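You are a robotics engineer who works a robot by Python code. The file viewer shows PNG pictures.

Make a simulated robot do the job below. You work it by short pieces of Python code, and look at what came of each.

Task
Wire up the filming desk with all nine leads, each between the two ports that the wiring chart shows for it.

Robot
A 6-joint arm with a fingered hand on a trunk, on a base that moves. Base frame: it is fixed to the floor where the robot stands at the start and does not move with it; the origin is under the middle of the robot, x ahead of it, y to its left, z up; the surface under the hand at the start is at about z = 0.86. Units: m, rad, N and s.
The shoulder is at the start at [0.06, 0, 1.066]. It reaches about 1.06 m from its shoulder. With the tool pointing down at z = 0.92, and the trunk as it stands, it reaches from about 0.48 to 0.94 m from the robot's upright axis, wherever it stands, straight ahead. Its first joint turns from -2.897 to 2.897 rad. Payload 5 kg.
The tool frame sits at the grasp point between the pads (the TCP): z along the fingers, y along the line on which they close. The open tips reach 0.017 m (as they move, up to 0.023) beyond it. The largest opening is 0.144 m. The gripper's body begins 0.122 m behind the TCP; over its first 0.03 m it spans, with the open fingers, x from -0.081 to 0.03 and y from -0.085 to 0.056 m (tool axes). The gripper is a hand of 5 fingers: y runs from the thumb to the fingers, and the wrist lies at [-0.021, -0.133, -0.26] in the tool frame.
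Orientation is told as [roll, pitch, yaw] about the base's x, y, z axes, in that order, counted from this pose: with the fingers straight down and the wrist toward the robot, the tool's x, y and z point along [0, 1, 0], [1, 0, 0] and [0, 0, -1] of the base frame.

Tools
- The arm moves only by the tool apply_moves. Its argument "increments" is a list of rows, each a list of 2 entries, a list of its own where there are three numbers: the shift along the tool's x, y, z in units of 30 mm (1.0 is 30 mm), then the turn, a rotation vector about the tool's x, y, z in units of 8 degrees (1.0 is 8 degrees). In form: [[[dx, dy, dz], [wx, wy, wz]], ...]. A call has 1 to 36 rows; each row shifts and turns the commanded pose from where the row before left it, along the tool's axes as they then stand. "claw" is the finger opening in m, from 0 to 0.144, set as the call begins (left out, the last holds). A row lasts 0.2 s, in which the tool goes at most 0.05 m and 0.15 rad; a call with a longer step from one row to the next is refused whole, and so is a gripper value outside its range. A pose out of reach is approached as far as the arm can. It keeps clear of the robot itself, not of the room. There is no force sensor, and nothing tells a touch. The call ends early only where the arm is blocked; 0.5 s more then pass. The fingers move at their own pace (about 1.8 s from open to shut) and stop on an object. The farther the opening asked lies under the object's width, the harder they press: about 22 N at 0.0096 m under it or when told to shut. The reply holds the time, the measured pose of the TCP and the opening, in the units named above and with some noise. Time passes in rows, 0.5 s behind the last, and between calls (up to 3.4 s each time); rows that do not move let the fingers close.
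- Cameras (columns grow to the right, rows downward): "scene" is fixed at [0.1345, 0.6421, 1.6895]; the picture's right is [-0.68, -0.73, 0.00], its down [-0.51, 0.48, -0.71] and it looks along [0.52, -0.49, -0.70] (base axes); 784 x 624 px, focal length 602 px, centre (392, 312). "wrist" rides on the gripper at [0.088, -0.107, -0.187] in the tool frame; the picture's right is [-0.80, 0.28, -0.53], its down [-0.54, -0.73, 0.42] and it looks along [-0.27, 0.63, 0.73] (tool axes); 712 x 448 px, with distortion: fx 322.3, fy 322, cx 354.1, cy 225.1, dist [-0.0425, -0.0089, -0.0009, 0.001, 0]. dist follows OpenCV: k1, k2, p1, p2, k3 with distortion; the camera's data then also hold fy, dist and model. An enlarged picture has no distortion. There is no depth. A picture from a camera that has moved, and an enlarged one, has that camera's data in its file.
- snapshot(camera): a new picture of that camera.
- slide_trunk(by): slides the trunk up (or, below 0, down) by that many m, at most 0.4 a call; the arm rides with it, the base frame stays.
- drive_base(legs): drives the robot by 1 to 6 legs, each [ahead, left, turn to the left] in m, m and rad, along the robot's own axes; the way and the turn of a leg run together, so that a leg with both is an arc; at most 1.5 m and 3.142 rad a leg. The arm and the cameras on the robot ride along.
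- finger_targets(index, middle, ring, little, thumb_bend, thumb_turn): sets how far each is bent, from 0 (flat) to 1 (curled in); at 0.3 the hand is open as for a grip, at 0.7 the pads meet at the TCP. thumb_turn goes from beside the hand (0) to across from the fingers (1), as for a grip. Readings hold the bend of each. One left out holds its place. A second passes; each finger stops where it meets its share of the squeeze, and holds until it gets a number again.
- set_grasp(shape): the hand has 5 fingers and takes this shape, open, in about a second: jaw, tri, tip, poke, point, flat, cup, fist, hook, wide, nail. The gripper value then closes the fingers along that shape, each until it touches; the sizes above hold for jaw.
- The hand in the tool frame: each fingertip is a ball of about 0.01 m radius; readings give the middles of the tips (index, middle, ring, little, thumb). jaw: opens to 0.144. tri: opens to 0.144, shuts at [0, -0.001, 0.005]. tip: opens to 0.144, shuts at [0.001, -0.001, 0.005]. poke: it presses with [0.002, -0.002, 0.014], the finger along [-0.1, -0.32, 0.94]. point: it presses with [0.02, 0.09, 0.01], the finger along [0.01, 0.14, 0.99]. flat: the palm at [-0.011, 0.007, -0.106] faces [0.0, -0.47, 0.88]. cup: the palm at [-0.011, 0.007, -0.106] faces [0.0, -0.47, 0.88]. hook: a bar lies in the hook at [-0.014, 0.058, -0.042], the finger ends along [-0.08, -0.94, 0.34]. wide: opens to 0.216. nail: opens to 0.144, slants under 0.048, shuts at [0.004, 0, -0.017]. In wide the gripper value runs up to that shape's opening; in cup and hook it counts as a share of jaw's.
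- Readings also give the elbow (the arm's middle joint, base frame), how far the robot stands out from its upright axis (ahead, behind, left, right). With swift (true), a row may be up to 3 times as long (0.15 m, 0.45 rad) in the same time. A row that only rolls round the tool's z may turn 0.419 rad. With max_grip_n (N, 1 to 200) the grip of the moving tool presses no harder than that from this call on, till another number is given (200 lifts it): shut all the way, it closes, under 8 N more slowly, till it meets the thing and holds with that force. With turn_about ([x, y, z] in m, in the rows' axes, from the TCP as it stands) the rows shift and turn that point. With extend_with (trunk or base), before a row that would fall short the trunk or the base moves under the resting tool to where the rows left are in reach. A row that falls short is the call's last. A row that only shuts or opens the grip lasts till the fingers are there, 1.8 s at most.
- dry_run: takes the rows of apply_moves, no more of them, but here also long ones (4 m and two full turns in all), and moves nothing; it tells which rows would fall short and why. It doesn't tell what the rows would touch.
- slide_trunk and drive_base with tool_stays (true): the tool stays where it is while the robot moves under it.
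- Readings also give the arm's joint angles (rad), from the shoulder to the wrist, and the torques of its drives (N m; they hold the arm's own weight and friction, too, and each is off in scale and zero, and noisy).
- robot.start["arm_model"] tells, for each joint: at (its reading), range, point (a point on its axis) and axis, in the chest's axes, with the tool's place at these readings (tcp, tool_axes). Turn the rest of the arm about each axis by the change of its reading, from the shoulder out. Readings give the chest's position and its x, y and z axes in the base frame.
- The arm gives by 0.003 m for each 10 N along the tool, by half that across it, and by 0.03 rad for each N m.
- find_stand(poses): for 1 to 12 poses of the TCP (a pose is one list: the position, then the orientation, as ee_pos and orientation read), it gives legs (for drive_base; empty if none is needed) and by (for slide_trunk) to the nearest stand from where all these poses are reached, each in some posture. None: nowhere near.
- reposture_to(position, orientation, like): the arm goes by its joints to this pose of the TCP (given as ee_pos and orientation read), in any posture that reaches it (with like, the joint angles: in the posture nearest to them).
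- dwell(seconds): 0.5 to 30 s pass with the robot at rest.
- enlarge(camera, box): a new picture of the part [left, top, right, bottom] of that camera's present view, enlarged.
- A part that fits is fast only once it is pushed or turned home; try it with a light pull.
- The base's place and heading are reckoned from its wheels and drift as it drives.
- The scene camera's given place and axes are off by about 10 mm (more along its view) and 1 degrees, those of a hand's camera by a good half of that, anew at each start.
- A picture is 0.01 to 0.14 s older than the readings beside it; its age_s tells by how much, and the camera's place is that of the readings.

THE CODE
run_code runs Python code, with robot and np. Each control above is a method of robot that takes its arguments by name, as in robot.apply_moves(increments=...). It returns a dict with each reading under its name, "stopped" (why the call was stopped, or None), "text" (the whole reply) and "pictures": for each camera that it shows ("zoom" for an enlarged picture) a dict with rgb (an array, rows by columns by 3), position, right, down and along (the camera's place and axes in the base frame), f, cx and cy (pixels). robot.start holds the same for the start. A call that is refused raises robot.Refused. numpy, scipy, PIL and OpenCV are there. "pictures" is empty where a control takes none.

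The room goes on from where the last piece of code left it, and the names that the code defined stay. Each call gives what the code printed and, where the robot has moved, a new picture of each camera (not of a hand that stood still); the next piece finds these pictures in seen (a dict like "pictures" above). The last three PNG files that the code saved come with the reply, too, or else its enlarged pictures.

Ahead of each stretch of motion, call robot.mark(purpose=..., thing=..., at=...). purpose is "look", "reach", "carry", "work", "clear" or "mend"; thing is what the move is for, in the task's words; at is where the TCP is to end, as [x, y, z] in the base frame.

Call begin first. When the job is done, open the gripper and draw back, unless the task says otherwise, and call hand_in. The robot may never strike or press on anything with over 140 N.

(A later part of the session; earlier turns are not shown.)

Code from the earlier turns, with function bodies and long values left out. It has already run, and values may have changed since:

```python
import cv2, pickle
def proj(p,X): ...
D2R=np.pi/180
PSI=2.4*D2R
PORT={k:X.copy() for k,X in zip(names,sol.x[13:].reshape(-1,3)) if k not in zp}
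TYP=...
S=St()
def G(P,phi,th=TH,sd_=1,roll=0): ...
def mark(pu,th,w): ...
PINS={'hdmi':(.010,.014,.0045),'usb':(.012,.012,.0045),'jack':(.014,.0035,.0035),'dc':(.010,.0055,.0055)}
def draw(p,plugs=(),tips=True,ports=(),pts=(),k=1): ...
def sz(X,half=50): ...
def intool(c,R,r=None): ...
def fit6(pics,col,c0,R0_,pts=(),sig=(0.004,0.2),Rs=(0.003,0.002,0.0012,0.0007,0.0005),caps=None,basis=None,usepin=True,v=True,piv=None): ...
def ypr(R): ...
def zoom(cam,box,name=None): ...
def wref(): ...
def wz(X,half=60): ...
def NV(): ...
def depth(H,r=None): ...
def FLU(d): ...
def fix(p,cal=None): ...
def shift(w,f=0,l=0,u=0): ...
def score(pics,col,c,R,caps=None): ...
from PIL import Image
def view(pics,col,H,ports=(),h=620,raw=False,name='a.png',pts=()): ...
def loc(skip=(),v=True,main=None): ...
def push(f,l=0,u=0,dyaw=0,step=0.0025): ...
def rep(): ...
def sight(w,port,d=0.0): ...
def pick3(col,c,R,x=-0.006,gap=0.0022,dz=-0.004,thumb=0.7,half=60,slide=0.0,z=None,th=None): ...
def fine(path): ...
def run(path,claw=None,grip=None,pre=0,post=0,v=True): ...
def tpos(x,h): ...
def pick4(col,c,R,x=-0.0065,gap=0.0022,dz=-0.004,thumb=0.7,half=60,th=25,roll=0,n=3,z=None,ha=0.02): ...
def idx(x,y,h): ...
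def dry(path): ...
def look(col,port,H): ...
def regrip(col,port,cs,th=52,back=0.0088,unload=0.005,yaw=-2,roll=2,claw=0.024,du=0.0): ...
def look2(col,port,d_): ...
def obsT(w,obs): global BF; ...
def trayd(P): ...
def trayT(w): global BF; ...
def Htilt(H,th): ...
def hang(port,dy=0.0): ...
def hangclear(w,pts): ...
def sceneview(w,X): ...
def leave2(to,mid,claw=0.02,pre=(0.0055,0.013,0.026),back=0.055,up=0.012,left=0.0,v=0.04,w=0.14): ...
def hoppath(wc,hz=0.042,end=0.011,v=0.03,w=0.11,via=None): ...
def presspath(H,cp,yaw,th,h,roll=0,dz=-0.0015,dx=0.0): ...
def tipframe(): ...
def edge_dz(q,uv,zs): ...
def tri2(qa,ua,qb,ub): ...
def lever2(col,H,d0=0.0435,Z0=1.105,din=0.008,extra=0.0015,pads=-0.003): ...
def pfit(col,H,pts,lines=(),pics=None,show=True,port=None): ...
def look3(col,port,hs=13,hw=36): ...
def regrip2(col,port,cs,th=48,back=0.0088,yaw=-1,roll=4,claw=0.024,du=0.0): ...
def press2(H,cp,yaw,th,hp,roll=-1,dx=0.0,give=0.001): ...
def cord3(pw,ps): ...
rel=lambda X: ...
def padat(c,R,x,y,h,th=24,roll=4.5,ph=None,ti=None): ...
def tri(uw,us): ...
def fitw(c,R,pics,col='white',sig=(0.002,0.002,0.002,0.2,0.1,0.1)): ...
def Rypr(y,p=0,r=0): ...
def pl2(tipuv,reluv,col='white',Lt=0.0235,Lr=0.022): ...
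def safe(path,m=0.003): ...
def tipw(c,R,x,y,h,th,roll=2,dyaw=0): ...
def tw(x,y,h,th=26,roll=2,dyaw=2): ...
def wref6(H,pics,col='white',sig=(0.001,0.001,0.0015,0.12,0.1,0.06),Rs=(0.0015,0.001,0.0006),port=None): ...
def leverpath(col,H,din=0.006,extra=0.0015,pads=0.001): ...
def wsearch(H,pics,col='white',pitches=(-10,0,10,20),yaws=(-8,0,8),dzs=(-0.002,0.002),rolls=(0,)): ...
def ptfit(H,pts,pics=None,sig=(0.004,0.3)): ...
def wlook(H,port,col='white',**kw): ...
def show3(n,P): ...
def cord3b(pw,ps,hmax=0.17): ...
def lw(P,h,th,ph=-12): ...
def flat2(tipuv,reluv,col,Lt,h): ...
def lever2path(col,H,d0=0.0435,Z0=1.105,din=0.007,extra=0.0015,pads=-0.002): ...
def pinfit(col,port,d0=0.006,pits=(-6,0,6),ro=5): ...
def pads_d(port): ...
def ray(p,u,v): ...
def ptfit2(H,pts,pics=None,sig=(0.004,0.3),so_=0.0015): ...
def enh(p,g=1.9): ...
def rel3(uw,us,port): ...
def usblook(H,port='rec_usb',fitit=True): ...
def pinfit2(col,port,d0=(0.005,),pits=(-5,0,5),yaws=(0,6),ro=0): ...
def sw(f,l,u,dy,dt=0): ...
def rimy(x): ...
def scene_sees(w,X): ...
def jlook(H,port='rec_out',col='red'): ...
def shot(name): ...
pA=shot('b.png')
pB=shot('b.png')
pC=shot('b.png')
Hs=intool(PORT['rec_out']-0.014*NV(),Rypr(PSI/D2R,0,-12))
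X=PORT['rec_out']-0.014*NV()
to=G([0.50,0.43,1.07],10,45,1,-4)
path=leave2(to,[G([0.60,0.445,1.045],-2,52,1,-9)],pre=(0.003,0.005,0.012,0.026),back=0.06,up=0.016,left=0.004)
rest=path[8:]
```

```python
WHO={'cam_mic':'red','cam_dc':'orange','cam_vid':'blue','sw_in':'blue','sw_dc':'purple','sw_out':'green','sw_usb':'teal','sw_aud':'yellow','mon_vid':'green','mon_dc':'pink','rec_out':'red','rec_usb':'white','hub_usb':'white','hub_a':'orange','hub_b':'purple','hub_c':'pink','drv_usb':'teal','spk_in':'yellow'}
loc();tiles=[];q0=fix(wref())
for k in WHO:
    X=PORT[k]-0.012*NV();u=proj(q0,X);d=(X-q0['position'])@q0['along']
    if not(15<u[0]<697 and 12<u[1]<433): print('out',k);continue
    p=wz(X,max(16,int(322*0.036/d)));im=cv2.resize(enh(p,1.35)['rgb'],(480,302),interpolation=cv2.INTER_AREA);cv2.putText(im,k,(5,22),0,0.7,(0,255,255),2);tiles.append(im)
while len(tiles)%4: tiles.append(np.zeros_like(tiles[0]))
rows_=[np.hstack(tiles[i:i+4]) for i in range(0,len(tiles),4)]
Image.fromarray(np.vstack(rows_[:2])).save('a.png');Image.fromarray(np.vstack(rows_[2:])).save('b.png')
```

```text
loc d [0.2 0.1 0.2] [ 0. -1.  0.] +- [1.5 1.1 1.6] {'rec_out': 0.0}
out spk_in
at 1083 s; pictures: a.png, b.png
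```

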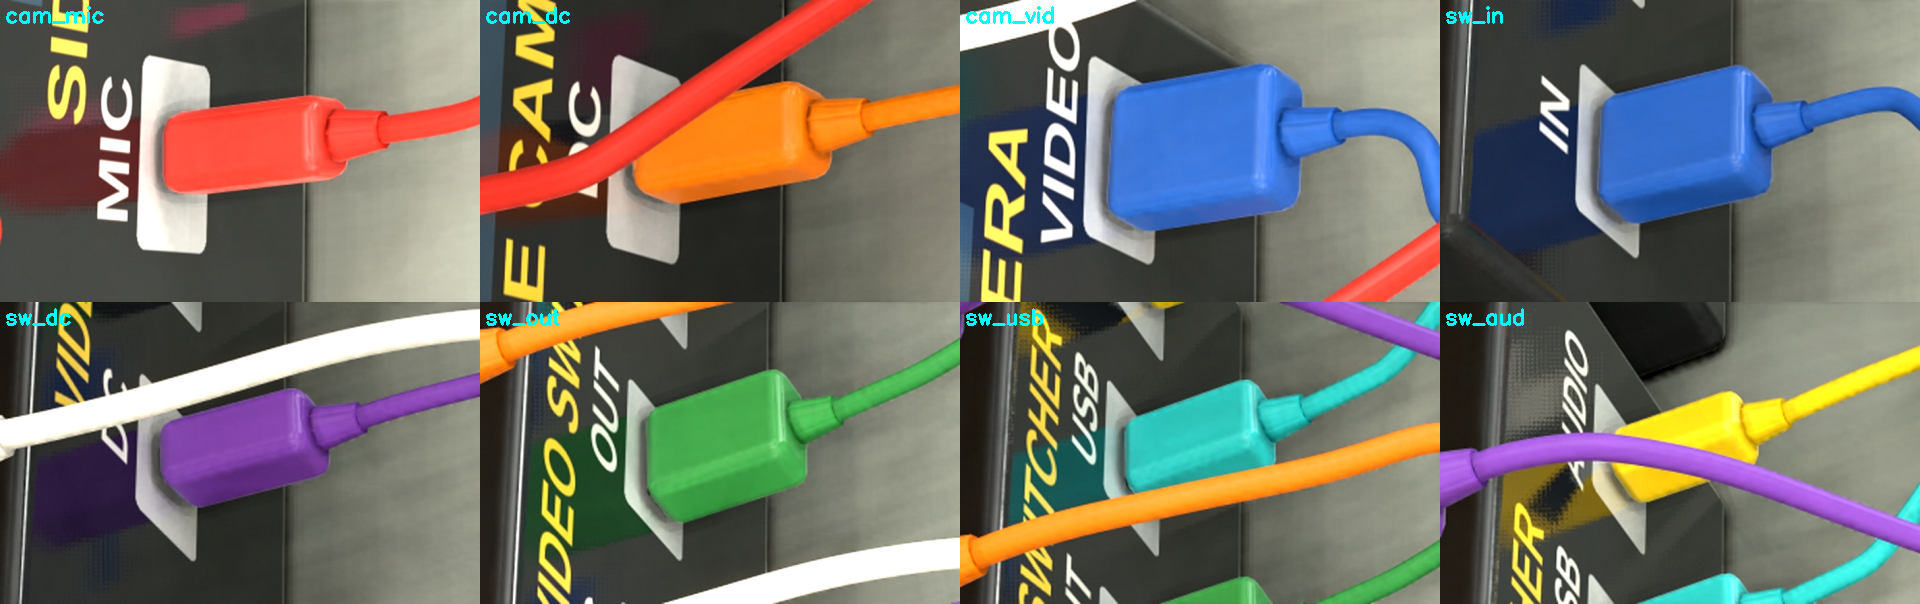

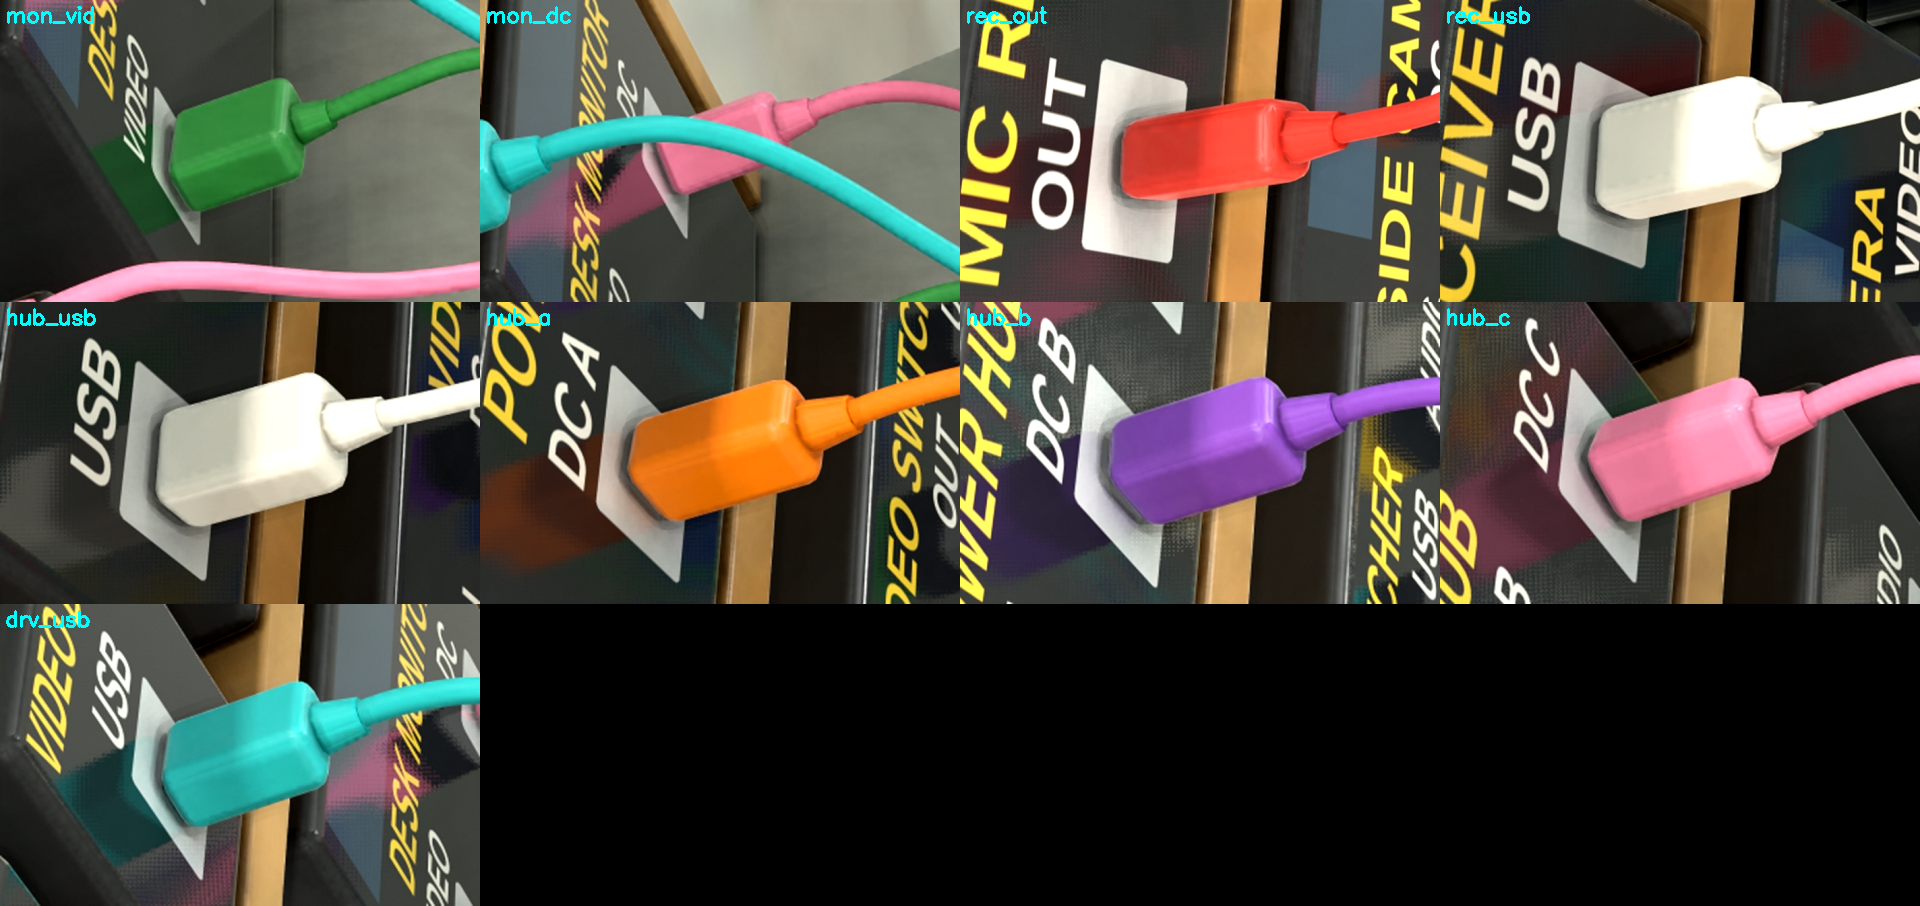

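```python
r=run(rest,claw=0.07);print(r['stopped'])
tiles=[]
for k,col in WHO.items():
    X=PORT[k]-0.012*NV();p=sz(X,17);Lt=0.014+PINS[TYP[col]][0];out=[]
    for ro in((0,) if TYP[col] in('usb','hdmi') else(-12,0,12)):
      for d_ in(0,0.002):
        R=Rypr(PSI/D2R,0,ro);c=PORT[k]-(0.014+d_)*R[:,0]
        try:
            c,R=fit6([p],col,c,R,sig=(0.003,0.0002,0.0002,0.2 if TYP[col] not in('usb','hdmi') else 0.03,0.02,0.02),piv=np.array([0.014,0,0]),usepin=False,v=False,Rs=(0.0012,0.0008,0.0005));out.append((score([p],col,c,R),c,R))
        except Exception as ex: pass
    sc,c,R=max(out,key=lambda o:o[0]);gap=-FLU(c+0.014*R[:,0]-PORT[k])[0]*1000;print(k,col,'gap %.1f mm'%gap,'score %.2f'%sc,ypr(R))
    im=draw(p,[(col,PORT[k]-0.014*NV(),R)],tips=False);im=cv2.resize(im,(320,255),interpolation=cv2.INTER_AREA);cv2.putText(im,k,(5,20),0,0.6,(0,255,255),2);tiles.append(im)
Image.fromarray(np.vstack([np.hstack(tiles[i:i+6]) for i in(0,6,12)])).save('a.png')
Image.fromarray(zoom('scene',[95,0,415,255])['rgb']).save('b.png')
Image.fromarray(zoom('scene',[170,160,510,430])['rgb']).save('c.png')
```

```text
t 1084.6 err mm [-6.5 -1.3  4.8] mrad [13. -8.  7.] w 0.0677 tq [0.08, -15.65, 0.72, -15.64, -2.44, -1.42, -0.39]
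None
cam_mic red gap 0.2 mm score 0.88 [ 2.5  0.2 -4. ]
cam_dc orange gap 0.4 mm score 0.90 [4.  0.2 1.9]
cam_vid blue gap -0.1 mm score 0.87 [ 1.2 -0.1  0.5]
sw_in blue gap -0.3 mm score 0.44 [ 1.7 -0.4  0. ]
sw_dc purple gap 0.9 mm score 0.51 [ 1.8 -0.2 -7.1]
sw_out green gap 0.4 mm score 0.81 [3.4 0.8 0.3]
sw_usb teal gap 0.2 mm score 0.65 [2.6 0.6 0.8]
sw_aud yellow gap 0.1 mm score 0.86 [ 2.4  0.2 -4.2]
mon_vid green gap 0.0 mm score 0.71 [ 0.5 -1.1  1.5]
mon_dc pink gap 0.1 mm score 0.79 [ 0.8 -1.4 26. ]
rec_out red gap 0.5 mm score 0.85 [ 2.3  0.2 -7.8]
rec_usb white gap 0.1 mm score 0.62 [ 3.   0.5 -0.1]
hub_usb white gap 0.4 mm score 0.53 [ 1.4 -0.5  0.3]
hub_a orange gap 0.4 mm score 0.74 [ 1.8 -0.6  7.9]
hub_b purple gap 0.7 mm score 0.88 [ 1.5 -0.5 -4.8]
hub_c pink gap 0.6 mm score 0.86 [ 1.5 -0.7 16.9]
drv_usb teal gap 0.4 mm score 0.53 [ 1.2 -0.8  0.7]
spk_in yellow gap 0.2 mm score 0.70 [  1.6  -0.8 -15.1]
at 1085 s; pictures: scene, wrist, a.png, b.png, c.png
```

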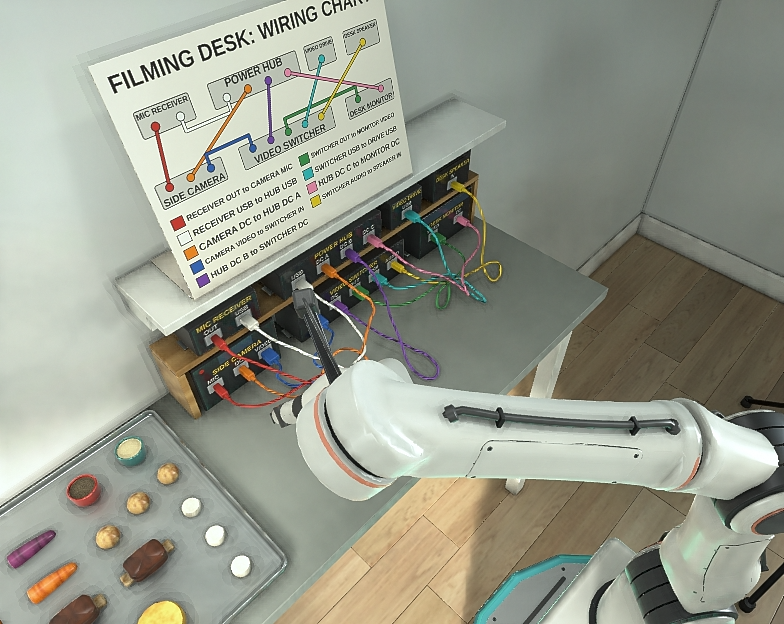

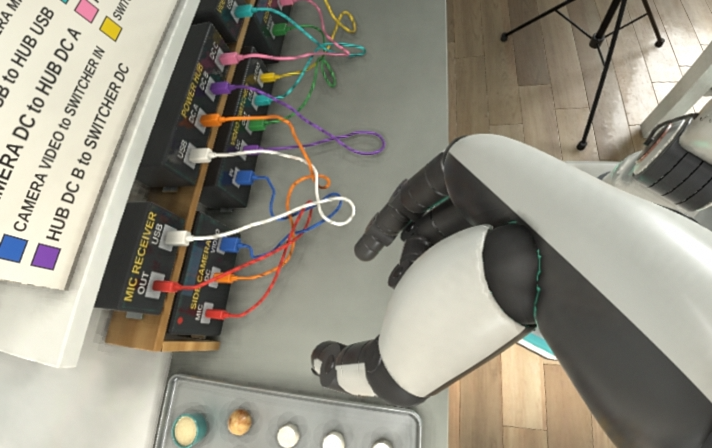

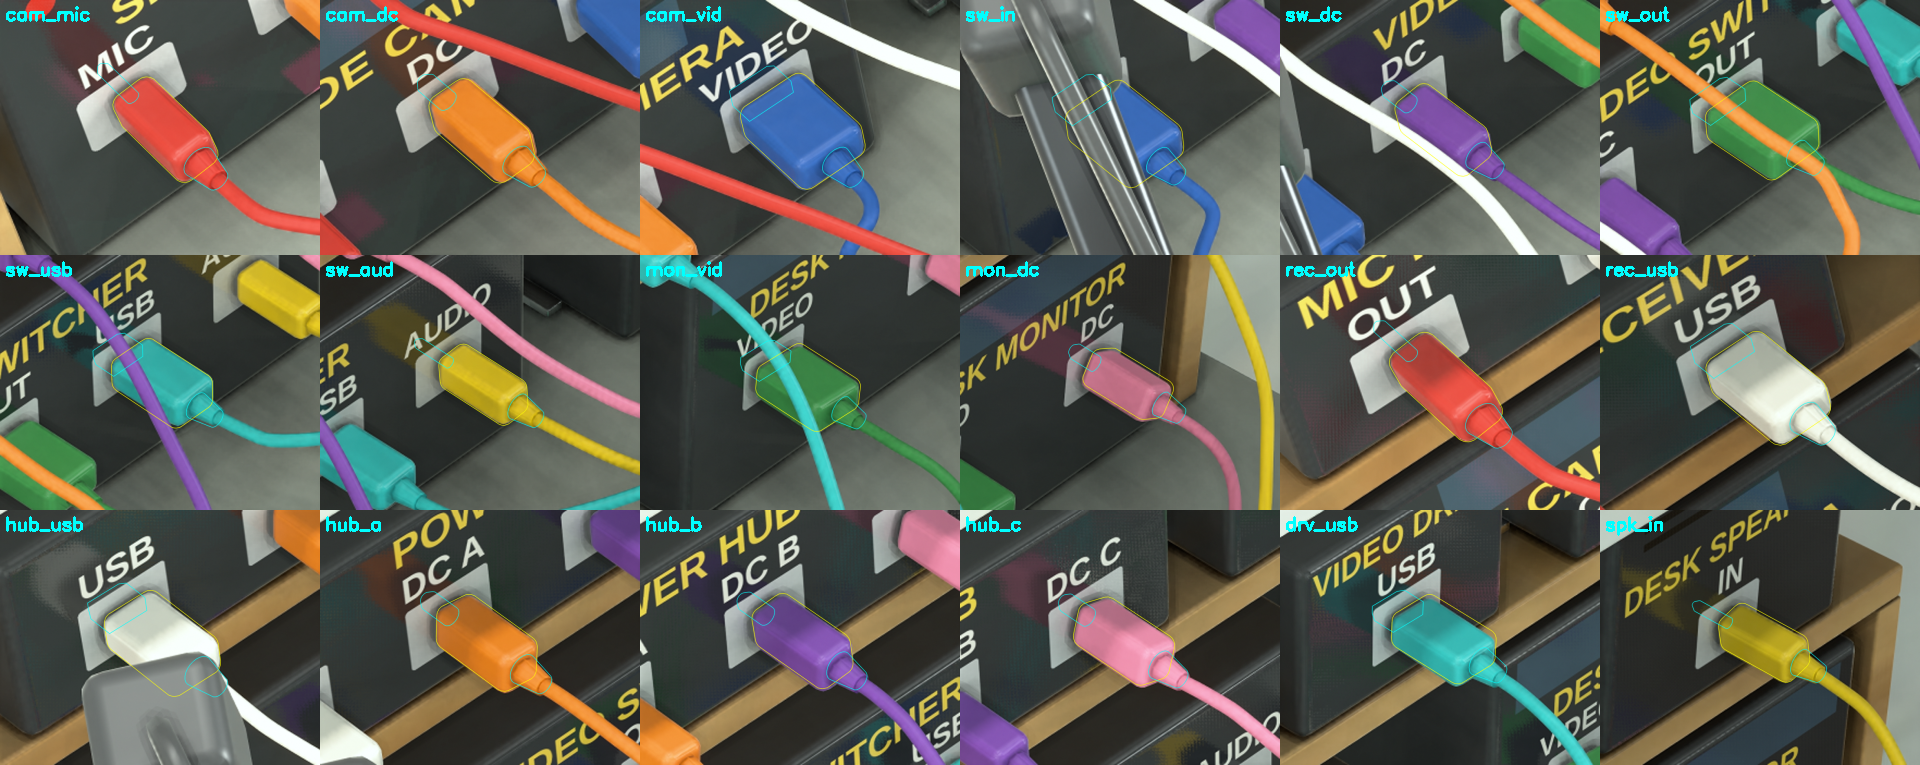

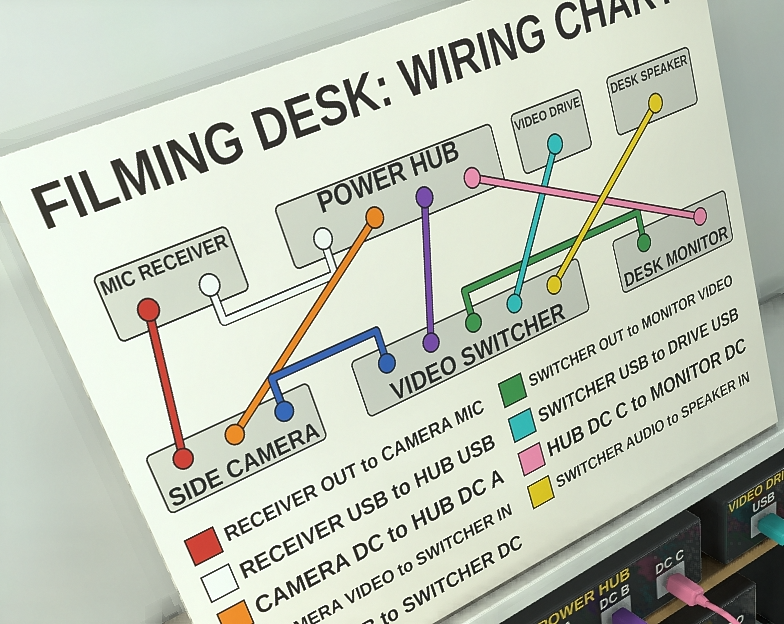

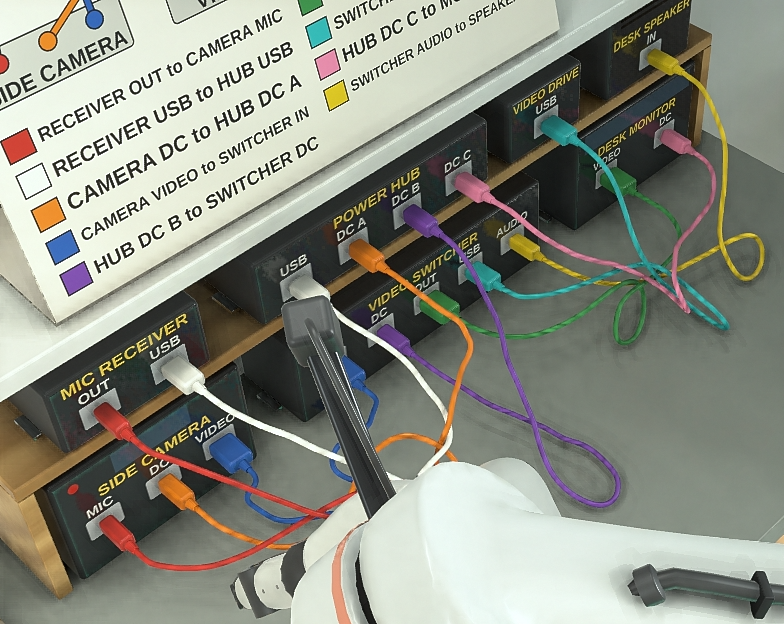

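```python
k='sw_dc';X=PORT[k]-0.014*NV();ps_=sz(X,15);Hs=intool(PORT[k]-0.014*NV(),Rypr(PSI/D2R,0,-3));loc();pw_=wz(X,30)
view([enh(pw_,1.3),enh(ps_,1.3)],'purple',Hs,[k])
for kk in('sw_dc','hub_b'):
    p=sz(PORT[kk]-0.014*NV(),17);q_=fix(p)
    for g in(0,0.001,0.002,0.003): print(kk,g,'%.2f'%score([p],'purple',PORT[kk]-(0.014+g)*NV(),Rypr(PSI/D2R,0,-3)),end=' | ')
    print()
a0=robot.start['pictures']['scene']['rgb'];a1=robot.snapshot(camera='scene')['pictures']['scene']['rgb']
Image.fromarray(np.hstack([cv2.resize(a[390:624,0:310],None,fx=2,fy=2) for a in(a0,a1,np.clip(3*np.abs(a0.astype(int)-a1),0,255).astype(np.uint8))])).save('b.png')
```

```text
loc d [0. 0. 0.] [0. 0. 0.] +- [2. 2. 2.] {}
sw_dc 0 0.30 | sw_dc 0.001 0.32 | sw_dc 0.002 0.23 | sw_dc 0.003 0.23 | 
hub_b 0 0.41 | hub_b 0.001 0.49 | hub_b 0.002 0.37 | hub_b 0.003 0.32 |
at 1085 s; pictures: a.png, b.png
```

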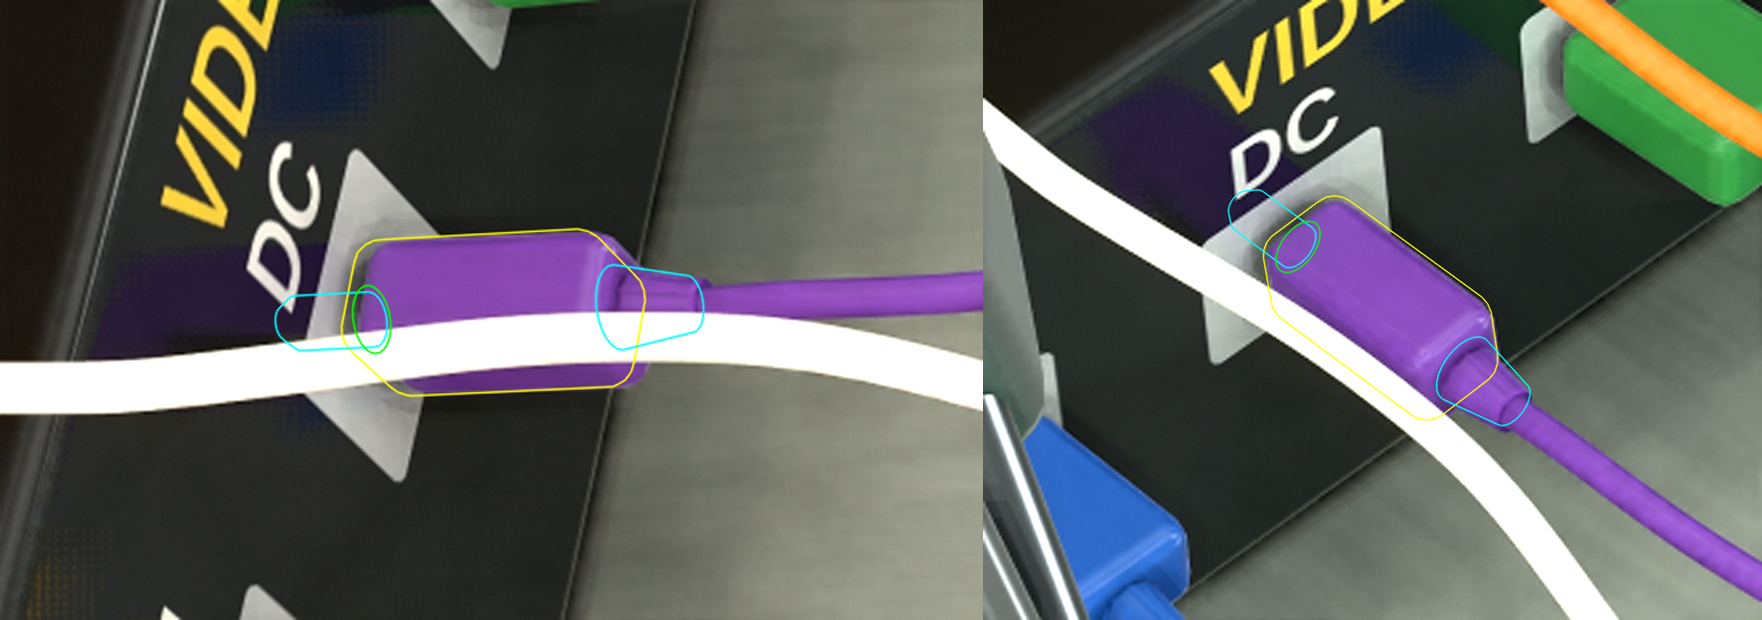

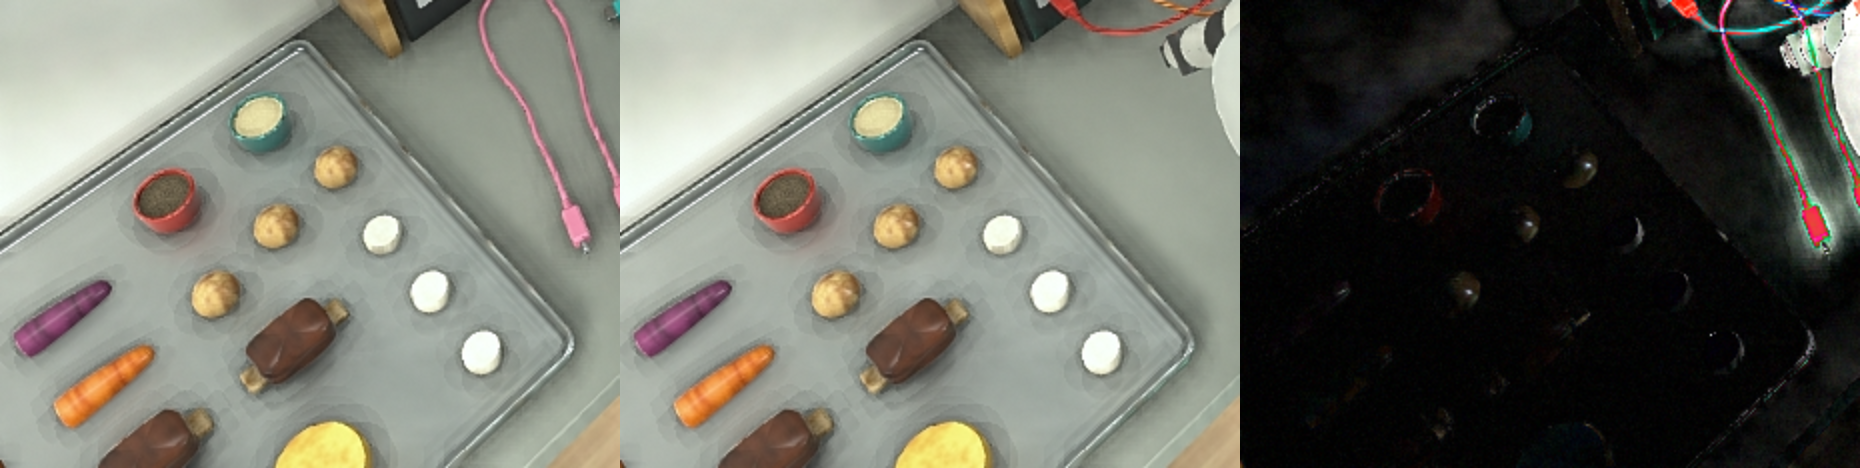

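Request:
hand_in()

```text
Handed in.
```

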